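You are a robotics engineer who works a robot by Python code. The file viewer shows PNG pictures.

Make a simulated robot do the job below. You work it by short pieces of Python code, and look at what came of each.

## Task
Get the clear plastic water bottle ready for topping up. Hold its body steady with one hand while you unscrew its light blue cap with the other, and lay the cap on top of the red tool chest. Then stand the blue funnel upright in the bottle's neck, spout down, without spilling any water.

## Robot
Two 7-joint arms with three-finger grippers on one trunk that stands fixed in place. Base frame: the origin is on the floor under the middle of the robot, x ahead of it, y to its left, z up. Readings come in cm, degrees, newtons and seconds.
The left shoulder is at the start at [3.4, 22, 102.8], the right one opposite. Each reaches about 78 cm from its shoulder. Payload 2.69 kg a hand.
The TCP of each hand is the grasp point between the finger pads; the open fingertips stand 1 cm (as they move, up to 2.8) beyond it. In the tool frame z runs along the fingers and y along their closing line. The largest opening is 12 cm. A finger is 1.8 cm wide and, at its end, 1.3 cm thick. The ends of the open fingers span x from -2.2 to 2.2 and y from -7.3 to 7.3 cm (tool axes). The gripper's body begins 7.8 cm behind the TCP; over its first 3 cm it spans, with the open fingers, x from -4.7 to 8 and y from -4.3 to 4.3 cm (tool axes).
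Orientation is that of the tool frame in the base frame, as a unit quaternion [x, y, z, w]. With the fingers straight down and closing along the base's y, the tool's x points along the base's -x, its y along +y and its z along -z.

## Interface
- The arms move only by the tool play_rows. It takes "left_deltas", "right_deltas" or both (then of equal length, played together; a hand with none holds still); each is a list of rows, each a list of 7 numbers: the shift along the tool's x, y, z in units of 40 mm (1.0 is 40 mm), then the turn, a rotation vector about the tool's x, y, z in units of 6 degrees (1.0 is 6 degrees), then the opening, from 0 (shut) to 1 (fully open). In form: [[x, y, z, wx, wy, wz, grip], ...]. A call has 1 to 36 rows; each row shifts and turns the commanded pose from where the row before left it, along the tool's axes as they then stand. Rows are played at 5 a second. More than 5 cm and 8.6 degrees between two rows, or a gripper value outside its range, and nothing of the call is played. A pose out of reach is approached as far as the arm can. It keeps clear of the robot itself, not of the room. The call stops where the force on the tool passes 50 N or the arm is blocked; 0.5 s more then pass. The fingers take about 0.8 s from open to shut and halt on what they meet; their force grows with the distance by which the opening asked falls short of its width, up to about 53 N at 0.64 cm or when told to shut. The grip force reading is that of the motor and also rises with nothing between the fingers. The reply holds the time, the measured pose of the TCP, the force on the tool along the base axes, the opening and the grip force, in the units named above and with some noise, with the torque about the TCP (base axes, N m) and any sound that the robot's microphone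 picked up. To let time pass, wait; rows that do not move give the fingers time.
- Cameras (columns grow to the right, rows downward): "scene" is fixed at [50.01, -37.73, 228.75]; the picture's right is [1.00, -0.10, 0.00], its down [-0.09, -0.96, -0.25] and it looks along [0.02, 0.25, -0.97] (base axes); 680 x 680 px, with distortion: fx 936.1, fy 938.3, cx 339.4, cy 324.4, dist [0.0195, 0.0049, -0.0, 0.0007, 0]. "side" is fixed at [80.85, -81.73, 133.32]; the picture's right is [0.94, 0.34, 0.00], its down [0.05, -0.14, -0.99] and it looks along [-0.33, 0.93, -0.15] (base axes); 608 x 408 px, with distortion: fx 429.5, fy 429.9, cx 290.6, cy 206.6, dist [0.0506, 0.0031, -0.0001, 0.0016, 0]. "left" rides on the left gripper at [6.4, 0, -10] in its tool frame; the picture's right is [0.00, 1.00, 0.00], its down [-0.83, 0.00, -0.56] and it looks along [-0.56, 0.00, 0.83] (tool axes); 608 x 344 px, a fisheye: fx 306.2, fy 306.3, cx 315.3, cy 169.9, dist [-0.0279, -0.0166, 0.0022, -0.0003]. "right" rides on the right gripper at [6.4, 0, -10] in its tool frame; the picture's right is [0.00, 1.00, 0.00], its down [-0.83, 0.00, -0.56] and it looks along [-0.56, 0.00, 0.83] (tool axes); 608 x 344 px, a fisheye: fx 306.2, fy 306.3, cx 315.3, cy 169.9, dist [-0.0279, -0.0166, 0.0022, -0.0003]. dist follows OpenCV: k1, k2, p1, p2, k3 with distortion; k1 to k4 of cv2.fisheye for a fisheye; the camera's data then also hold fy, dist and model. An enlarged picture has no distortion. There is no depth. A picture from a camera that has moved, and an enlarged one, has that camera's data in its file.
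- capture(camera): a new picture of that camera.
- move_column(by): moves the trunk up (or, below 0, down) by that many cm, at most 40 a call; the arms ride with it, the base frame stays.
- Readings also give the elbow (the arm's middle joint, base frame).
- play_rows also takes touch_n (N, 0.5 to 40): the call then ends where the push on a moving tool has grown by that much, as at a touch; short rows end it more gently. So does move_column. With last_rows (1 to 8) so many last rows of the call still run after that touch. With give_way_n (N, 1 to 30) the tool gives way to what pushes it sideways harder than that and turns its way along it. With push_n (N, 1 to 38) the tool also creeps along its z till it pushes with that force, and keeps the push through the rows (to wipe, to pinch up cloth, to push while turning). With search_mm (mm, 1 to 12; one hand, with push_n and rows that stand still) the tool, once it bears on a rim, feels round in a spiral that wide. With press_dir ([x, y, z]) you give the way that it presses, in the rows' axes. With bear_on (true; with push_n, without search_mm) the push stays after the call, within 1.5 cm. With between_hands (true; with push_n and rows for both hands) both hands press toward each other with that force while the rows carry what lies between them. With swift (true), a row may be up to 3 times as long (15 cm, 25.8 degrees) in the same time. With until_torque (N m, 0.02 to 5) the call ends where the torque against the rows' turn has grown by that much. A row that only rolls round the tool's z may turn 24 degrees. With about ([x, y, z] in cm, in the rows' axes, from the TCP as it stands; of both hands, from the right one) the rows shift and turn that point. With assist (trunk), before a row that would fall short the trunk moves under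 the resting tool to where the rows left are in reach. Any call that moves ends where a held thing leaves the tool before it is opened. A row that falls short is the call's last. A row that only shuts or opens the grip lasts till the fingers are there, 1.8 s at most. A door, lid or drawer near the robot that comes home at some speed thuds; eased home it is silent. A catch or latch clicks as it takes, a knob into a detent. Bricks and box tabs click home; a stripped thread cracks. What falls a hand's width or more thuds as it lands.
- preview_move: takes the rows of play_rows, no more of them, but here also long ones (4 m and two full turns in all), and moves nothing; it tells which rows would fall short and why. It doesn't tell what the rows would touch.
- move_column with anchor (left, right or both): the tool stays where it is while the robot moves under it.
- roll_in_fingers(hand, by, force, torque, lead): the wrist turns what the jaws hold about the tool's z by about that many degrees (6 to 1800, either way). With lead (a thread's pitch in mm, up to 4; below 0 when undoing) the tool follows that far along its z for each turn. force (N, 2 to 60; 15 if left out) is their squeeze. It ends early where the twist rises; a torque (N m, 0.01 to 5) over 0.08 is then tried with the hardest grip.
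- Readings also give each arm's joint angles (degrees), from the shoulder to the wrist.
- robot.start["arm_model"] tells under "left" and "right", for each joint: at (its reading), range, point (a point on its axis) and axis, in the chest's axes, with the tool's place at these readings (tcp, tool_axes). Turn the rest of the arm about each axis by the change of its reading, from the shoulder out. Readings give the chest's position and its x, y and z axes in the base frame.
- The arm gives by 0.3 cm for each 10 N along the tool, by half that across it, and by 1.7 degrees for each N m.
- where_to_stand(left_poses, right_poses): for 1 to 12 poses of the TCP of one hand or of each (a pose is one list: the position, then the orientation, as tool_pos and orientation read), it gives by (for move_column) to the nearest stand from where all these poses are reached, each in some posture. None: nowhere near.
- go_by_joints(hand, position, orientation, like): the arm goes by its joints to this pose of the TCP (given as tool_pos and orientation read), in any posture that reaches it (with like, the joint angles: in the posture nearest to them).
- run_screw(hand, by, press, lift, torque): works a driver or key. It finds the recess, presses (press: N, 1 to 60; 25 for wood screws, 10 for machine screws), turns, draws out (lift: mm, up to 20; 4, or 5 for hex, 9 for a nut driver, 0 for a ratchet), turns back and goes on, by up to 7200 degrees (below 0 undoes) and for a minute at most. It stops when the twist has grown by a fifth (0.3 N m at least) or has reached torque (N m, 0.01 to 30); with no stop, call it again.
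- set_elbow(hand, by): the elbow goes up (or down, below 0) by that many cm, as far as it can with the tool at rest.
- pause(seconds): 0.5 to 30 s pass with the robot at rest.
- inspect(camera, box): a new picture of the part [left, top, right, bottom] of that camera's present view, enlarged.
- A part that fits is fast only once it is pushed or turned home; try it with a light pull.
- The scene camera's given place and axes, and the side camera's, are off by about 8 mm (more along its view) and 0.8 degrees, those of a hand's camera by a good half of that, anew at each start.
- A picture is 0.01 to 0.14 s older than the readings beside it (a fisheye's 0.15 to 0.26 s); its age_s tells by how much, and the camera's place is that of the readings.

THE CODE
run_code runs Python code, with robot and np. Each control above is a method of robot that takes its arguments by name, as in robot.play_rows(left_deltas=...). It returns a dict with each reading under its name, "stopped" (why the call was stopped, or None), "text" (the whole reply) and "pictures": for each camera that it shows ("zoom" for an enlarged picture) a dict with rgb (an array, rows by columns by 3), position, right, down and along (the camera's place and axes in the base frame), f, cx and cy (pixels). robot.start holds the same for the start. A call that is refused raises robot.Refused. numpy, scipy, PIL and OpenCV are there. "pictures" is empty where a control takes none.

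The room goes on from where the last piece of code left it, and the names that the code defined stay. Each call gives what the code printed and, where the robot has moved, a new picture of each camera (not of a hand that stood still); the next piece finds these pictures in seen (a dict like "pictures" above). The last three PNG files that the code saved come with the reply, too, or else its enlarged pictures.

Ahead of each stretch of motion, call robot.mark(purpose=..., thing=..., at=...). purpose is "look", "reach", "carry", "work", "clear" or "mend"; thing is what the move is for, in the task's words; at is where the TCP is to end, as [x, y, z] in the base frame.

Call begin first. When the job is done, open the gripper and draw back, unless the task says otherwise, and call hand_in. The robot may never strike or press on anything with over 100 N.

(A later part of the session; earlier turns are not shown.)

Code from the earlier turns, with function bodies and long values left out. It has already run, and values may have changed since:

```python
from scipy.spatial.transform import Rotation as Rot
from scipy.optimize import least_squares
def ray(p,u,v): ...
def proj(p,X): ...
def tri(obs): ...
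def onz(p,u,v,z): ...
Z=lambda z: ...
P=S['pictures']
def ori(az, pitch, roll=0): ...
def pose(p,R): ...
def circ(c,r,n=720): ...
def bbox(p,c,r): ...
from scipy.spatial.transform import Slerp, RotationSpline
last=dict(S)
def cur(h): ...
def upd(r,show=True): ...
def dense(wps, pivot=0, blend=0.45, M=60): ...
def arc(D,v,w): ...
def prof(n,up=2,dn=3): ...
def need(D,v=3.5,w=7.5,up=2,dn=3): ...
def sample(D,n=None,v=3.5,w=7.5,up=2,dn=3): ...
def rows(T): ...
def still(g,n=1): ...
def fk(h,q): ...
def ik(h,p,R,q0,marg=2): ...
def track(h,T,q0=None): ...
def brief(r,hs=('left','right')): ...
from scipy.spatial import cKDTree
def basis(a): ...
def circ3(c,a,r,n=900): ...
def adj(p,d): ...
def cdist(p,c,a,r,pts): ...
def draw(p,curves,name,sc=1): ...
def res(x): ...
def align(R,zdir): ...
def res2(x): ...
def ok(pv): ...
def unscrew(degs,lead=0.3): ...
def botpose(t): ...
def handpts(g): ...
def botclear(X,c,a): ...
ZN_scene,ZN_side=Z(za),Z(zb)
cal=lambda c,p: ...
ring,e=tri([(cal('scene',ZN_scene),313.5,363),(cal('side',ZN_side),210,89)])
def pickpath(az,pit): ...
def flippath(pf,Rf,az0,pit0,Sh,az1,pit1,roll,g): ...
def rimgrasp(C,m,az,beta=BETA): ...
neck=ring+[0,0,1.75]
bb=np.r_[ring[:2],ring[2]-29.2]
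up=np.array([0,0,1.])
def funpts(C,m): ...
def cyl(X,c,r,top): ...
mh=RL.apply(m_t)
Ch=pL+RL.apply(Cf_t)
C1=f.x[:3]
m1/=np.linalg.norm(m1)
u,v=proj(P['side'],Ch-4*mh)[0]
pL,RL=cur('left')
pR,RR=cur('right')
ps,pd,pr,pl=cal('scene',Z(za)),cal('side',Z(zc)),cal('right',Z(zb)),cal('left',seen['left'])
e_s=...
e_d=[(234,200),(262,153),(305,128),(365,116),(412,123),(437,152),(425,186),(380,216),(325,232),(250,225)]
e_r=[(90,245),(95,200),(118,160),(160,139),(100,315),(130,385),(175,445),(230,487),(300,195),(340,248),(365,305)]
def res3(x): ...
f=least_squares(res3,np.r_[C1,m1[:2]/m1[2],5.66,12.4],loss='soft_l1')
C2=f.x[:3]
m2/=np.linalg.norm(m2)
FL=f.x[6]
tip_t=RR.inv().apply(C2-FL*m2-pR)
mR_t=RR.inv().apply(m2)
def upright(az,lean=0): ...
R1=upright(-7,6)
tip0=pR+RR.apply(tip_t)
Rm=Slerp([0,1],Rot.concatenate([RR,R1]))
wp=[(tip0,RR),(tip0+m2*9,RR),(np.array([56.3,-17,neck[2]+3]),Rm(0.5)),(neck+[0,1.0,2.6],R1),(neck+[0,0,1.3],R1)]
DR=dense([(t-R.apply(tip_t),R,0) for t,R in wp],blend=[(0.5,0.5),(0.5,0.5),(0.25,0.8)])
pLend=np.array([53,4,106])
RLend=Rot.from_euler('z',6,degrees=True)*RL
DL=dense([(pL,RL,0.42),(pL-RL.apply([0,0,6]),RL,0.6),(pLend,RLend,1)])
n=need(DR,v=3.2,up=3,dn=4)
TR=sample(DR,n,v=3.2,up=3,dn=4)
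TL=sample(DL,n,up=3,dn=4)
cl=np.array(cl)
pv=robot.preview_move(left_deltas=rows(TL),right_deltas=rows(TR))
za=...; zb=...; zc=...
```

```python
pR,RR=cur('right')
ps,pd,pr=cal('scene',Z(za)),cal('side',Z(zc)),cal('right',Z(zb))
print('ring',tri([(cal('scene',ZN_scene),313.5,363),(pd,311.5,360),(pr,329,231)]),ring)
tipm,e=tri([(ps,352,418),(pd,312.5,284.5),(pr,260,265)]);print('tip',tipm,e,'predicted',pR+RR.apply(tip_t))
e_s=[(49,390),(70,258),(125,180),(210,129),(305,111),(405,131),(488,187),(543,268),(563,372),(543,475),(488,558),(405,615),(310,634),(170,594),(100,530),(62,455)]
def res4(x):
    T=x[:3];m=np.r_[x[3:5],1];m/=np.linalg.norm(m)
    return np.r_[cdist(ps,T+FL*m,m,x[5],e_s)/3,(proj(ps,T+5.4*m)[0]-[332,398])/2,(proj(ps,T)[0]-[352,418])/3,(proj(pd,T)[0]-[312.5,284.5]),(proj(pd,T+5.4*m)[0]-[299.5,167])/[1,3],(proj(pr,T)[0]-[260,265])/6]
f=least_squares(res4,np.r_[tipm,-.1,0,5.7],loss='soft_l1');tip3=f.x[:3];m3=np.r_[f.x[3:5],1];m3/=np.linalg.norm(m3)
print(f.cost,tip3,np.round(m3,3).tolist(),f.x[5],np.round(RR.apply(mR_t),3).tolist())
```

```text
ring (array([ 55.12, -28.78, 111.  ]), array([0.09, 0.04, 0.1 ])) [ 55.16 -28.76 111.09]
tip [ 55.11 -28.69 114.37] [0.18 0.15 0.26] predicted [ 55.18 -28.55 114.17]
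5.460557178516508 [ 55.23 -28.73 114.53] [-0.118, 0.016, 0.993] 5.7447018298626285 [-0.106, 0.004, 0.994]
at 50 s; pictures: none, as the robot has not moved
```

```python
tipn=np.array([55.2,-28.72,114.45]);tip_t=RR.inv().apply(tipn-pR)
mm=0.7*m3+0.3*RR.apply(mR_t);mm/=np.linalg.norm(mm);v=np.cross(mm,up);rv=v/np.linalg.norm(v)*np.arcsin(np.linalg.norm(v))
zs=[114.45,113.9,113.0,112.0,111.0,110.0,109.0,108.2,107.7,107.4]+list(np.arange(107.25,106.2,-0.15))
TR=[]
for z in zs:
    t=np.clip((114.45-z)/5.5,0,1);R=Rot.from_rotvec(rv*t)*RR;xy=tipn[:2]+(np.array([55.15,-28.77])-tipn[:2])*min(1,3*t)
    TR.append((np.r_[xy,z]-R.apply(tip_t),R,0))
pv=robot.preview_move(right_deltas=rows(TR));print(pv['text'])
if ok(pv):
    robot.mark(purpose='carry',thing="blue funnel into the bottle's neck",at=[float(x) for x in TR[-4][0]])
    brief(robot.play_rows(right_deltas=rows(TR),touch_n=1.5),['right'])
    p_,R_=cur('right');print('tip',p_+R_.apply(tip_t))
    za=robot.inspect(camera='scene',box=[300,410,440,550])
    zc=robot.inspect(camera='side',box=[145,205,335,333])
    zb=robot.inspect(camera='left',box=[320,0,420,80])
```

```text
every row is in reach
t 53.5 stopped stopped in row 12 (right hand): the force on the tool changed by as much as was asked; the commanded pose now lies on the row's line, as far along as the tool got
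  right tool_pos=[49.55, -27.8, 119.71] orientation=[-0.642, 0.724, -0.193, 0.162] force=[0.9, 0.3, 0.4] wrist_torque=[0.03, 0.0, 0.02] finger_gap=0.57 finger_force=51.6 joint angles=[160.1, 34.5, 79.1, 62.7, -78.3, -101.9, -57.2]
  * right joints allow a turn about the tool's z of [230.0, -110.0]
  * stopped in row 12 (right hand) the force on the tool changed by as much as was asked; the commanded pose now lies on the row's line, as far along as the tool got
tip [ 55.3  -28.85 107.22]
at 54 s; pictures: scene, right, side, 202_zoom.png, 203_zoom.png, 204_zoom.png
```

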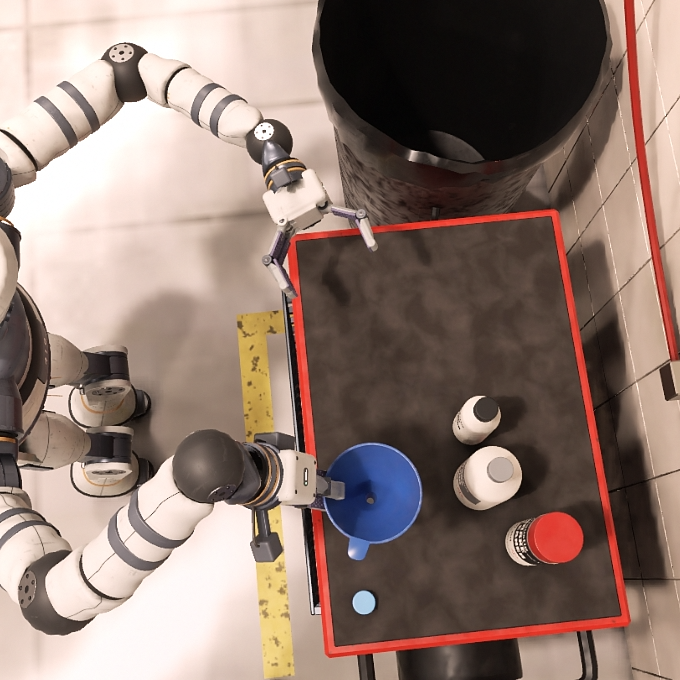

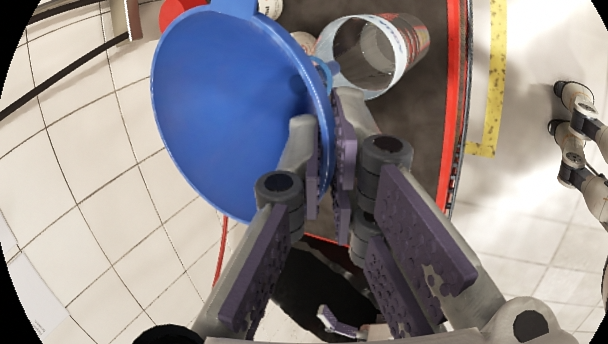

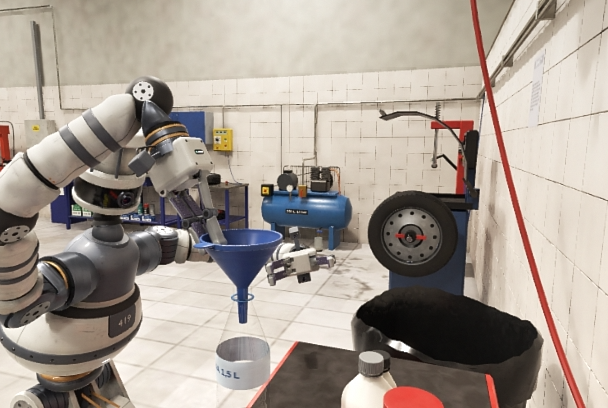

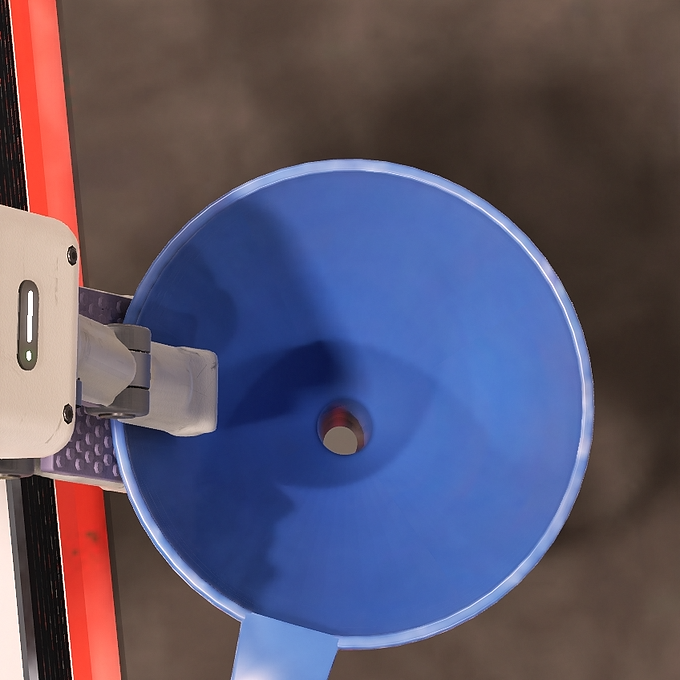

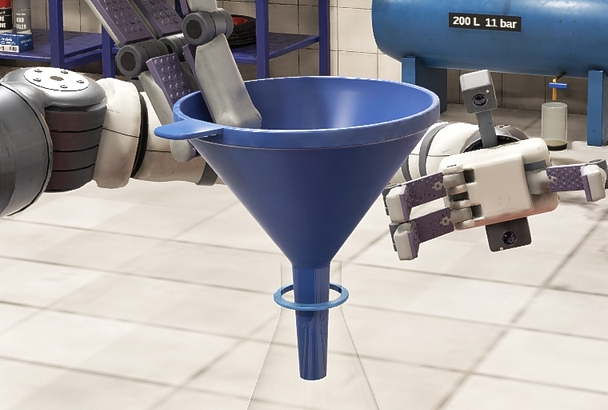

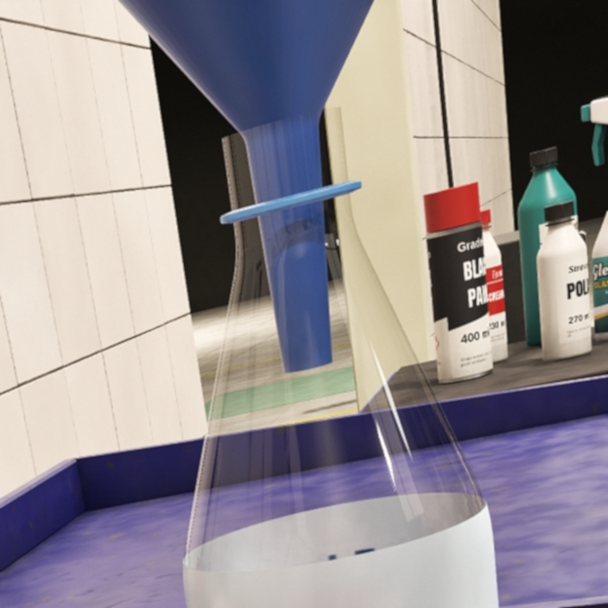

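```python
robot.mark(purpose='clear',thing="blue funnel",at=last['right_tool_pos'])
brief(robot.play_rows(right_deltas=still(0.12)+still(0.27)),['right'])
za=robot.inspect(camera='scene',box=[300,410,440,550])
zc=robot.inspect(camera='side',box=[145,205,335,333])
zb=robot.inspect(camera='left',box=[320,0,420,80])
```

```text
t 54.9 stopped None
  right tool_pos=[49.46, -27.95, 119.82] orientation=[-0.645, 0.723, -0.189, 0.159] force=[0.2, 0.9, -0.7] mean force=[-0.04, 0.32, 0.1] wrist_torque=[-0.05, 0.0, 0.02] finger_gap=3.21 finger_force=0.1 joint angles=[160.0, 34.2, 79.1, 61.8, -78.1, -102.3, -57.7]
  * right joints allow a turn about the tool's z of [230.0, -110.0]
at 55 s; pictures: scene, right, side, 207_zoom.png, 208_zoom.png, 209_zoom.png
```

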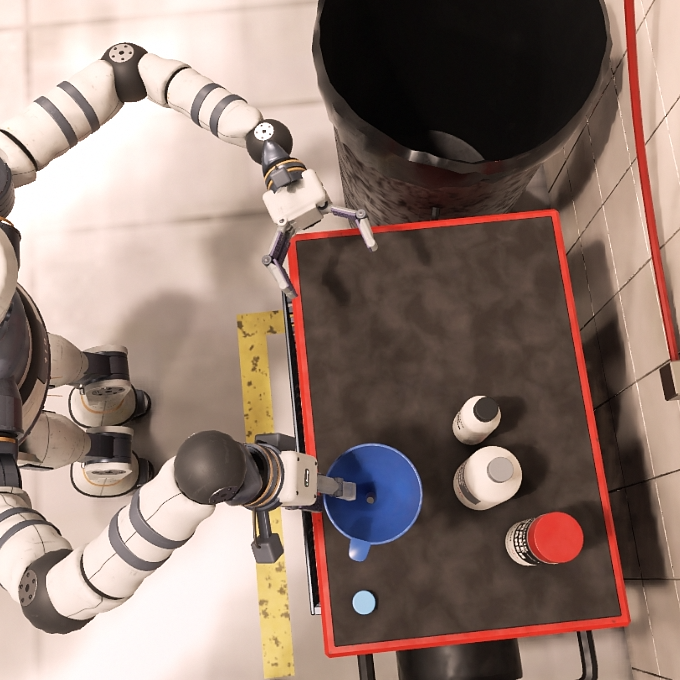

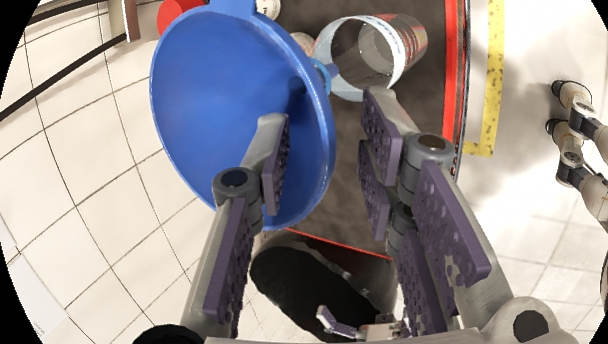

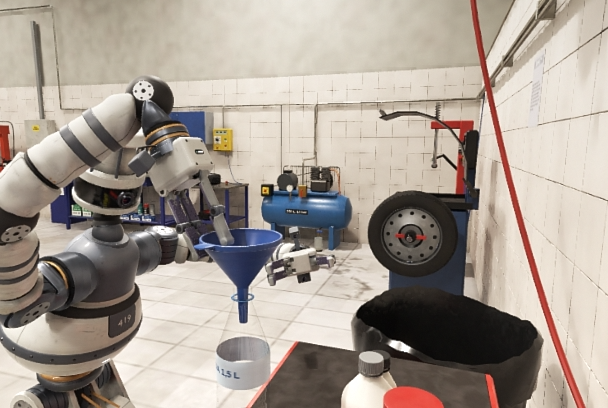

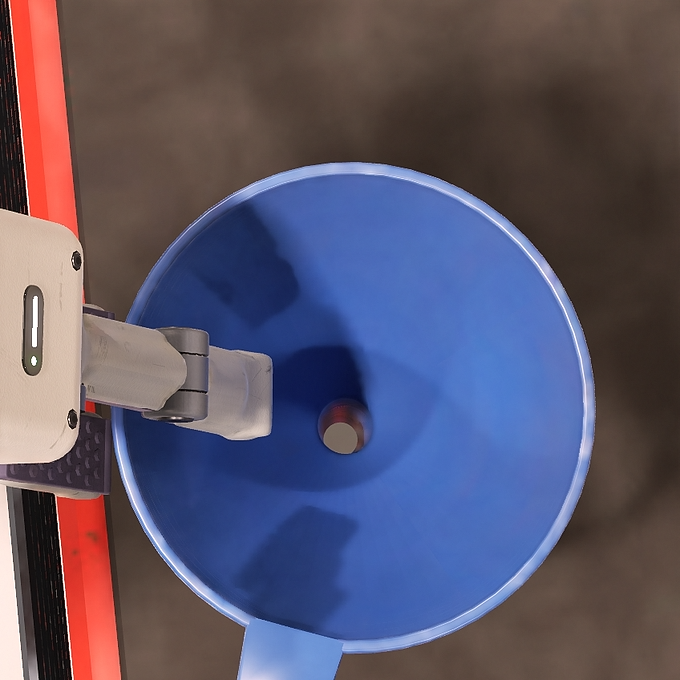

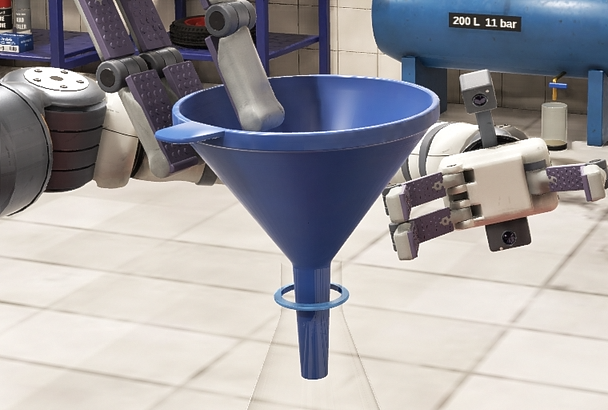

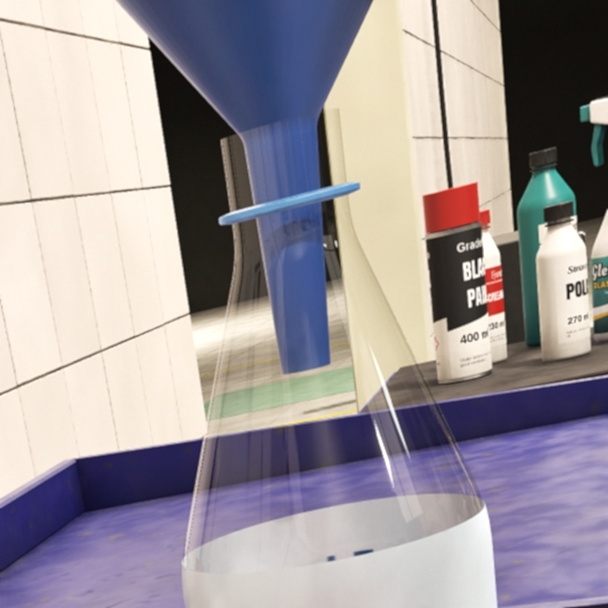

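```python
pR,RR=cur('right');pe=np.array([39,-29,123.5]);Re=Rot.from_euler('y',-10,degrees=True)*RR
TR=sample(dense([(pR,RR,0.27),(pR-RR.apply([0,0,6]),RR,0.32),(pe,Re,0.75)],blend=[(0.45,0.5)]),v=2.5)
pv=robot.preview_move(right_deltas=rows(TR));print(pv['text'])
if ok(pv):
    robot.mark(purpose='clear',thing="blue funnel",at=[float(x) for x in pe])
    brief(robot.play_rows(right_deltas=rows(TR)))
    za=robot.inspect(camera='scene',box=[290,400,540,650])
    zc=robot.inspect(camera='side',box=[110,210,400,405])
    zb=robot.inspect(camera='left',box=[300,0,480,230])
```

```text
every row is in reach
t 56.9 stopped None
  left tool_pos=[52.93, 3.94, 105.81] orientation=[0.483, -0.441, 0.657, 0.375] force=[-0.4, 0.2, 0.2] wrist_torque=[-0.02, 0.0, -0.02] finger_gap=11.87 finger_force=0.1 joint angles=[94.6, 45.7, 110.9, 92.3, -12.4, -27.9, 84.7]
  right tool_pos=[38.8, -28.89, 123.42] orientation=[-0.623, 0.708, -0.247, 0.222] force=[-0.4, -1.1, 0.9] wrist_torque=[-0.03, 0.01, -0.01] finger_gap=8.95 finger_force=0.0 joint angles=[170.4, 49.3, 88.3, 89.0, -78.4, -108.4, -43.7]
  * right joints allow a turn about the tool's z of [210.0, -130.0]
at 57 s; pictures: scene, right, side, 213_zoom.png, 214_zoom.png, 215_zoom.png
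```

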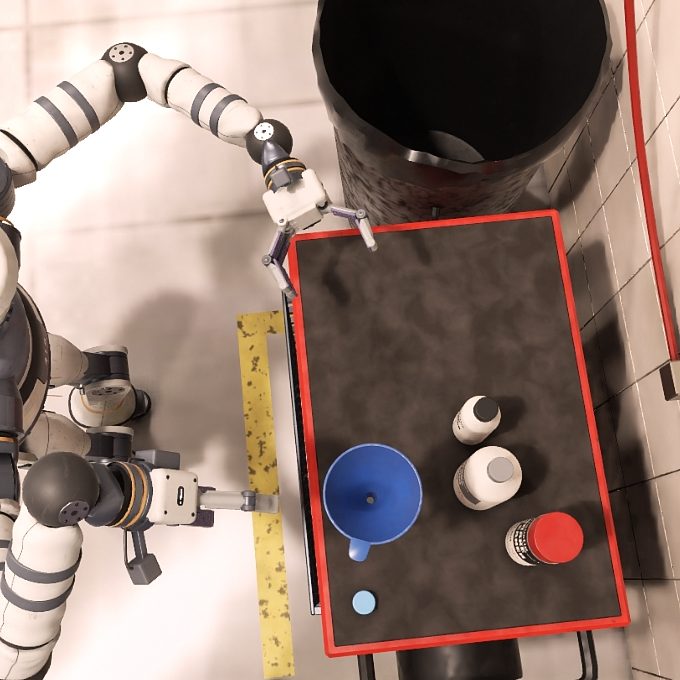

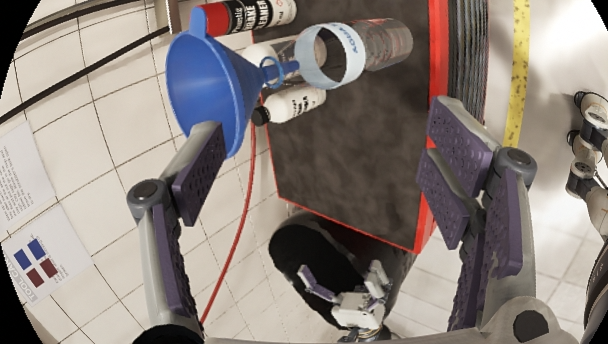

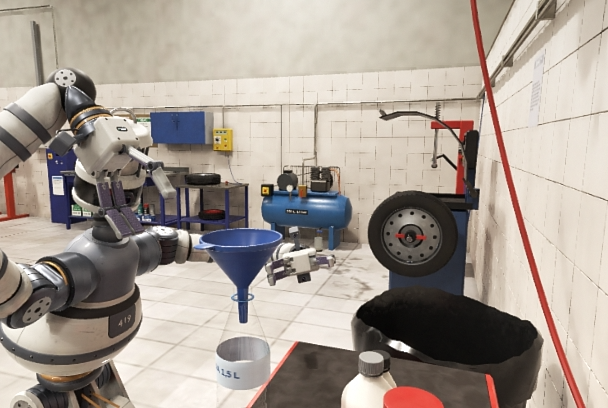

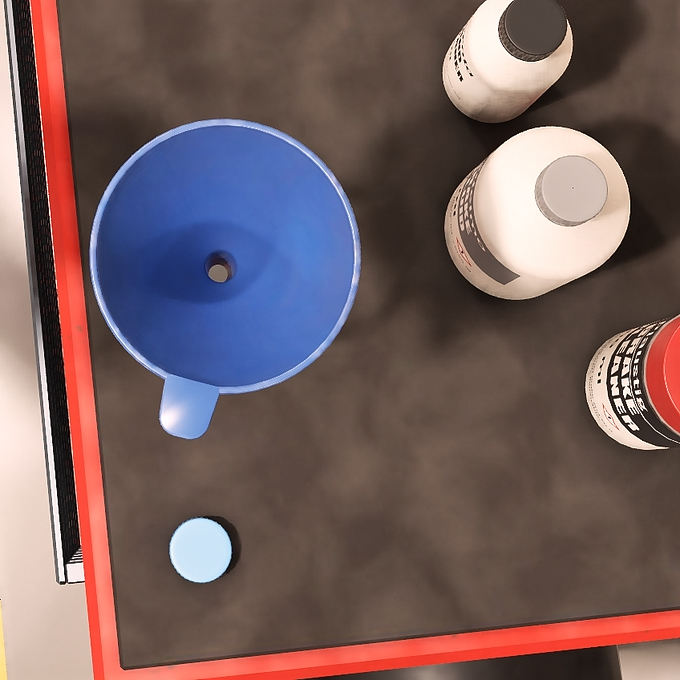

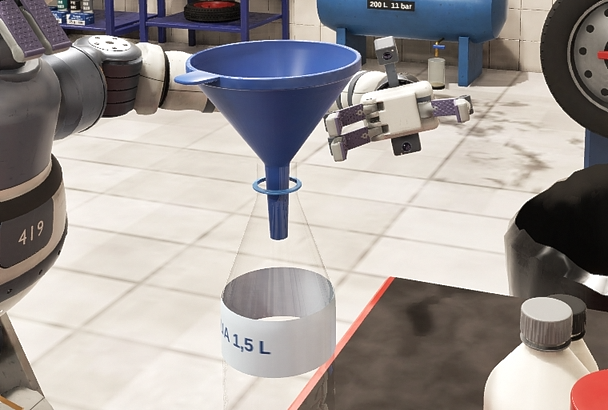

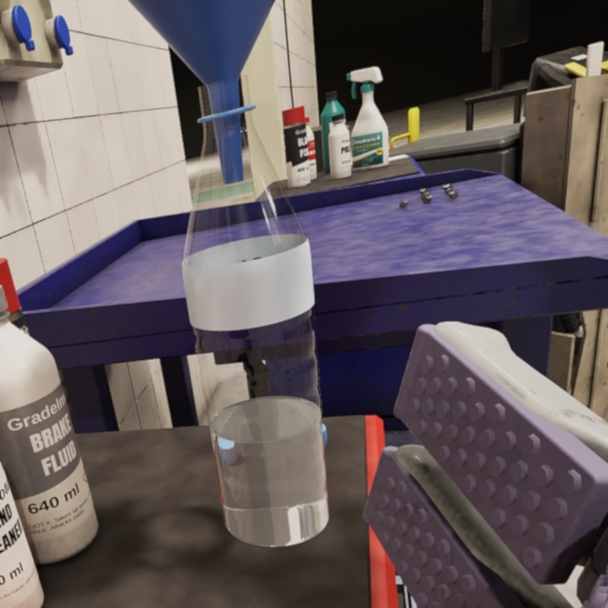

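Request:
hand_in()

```text
Handed in.
```

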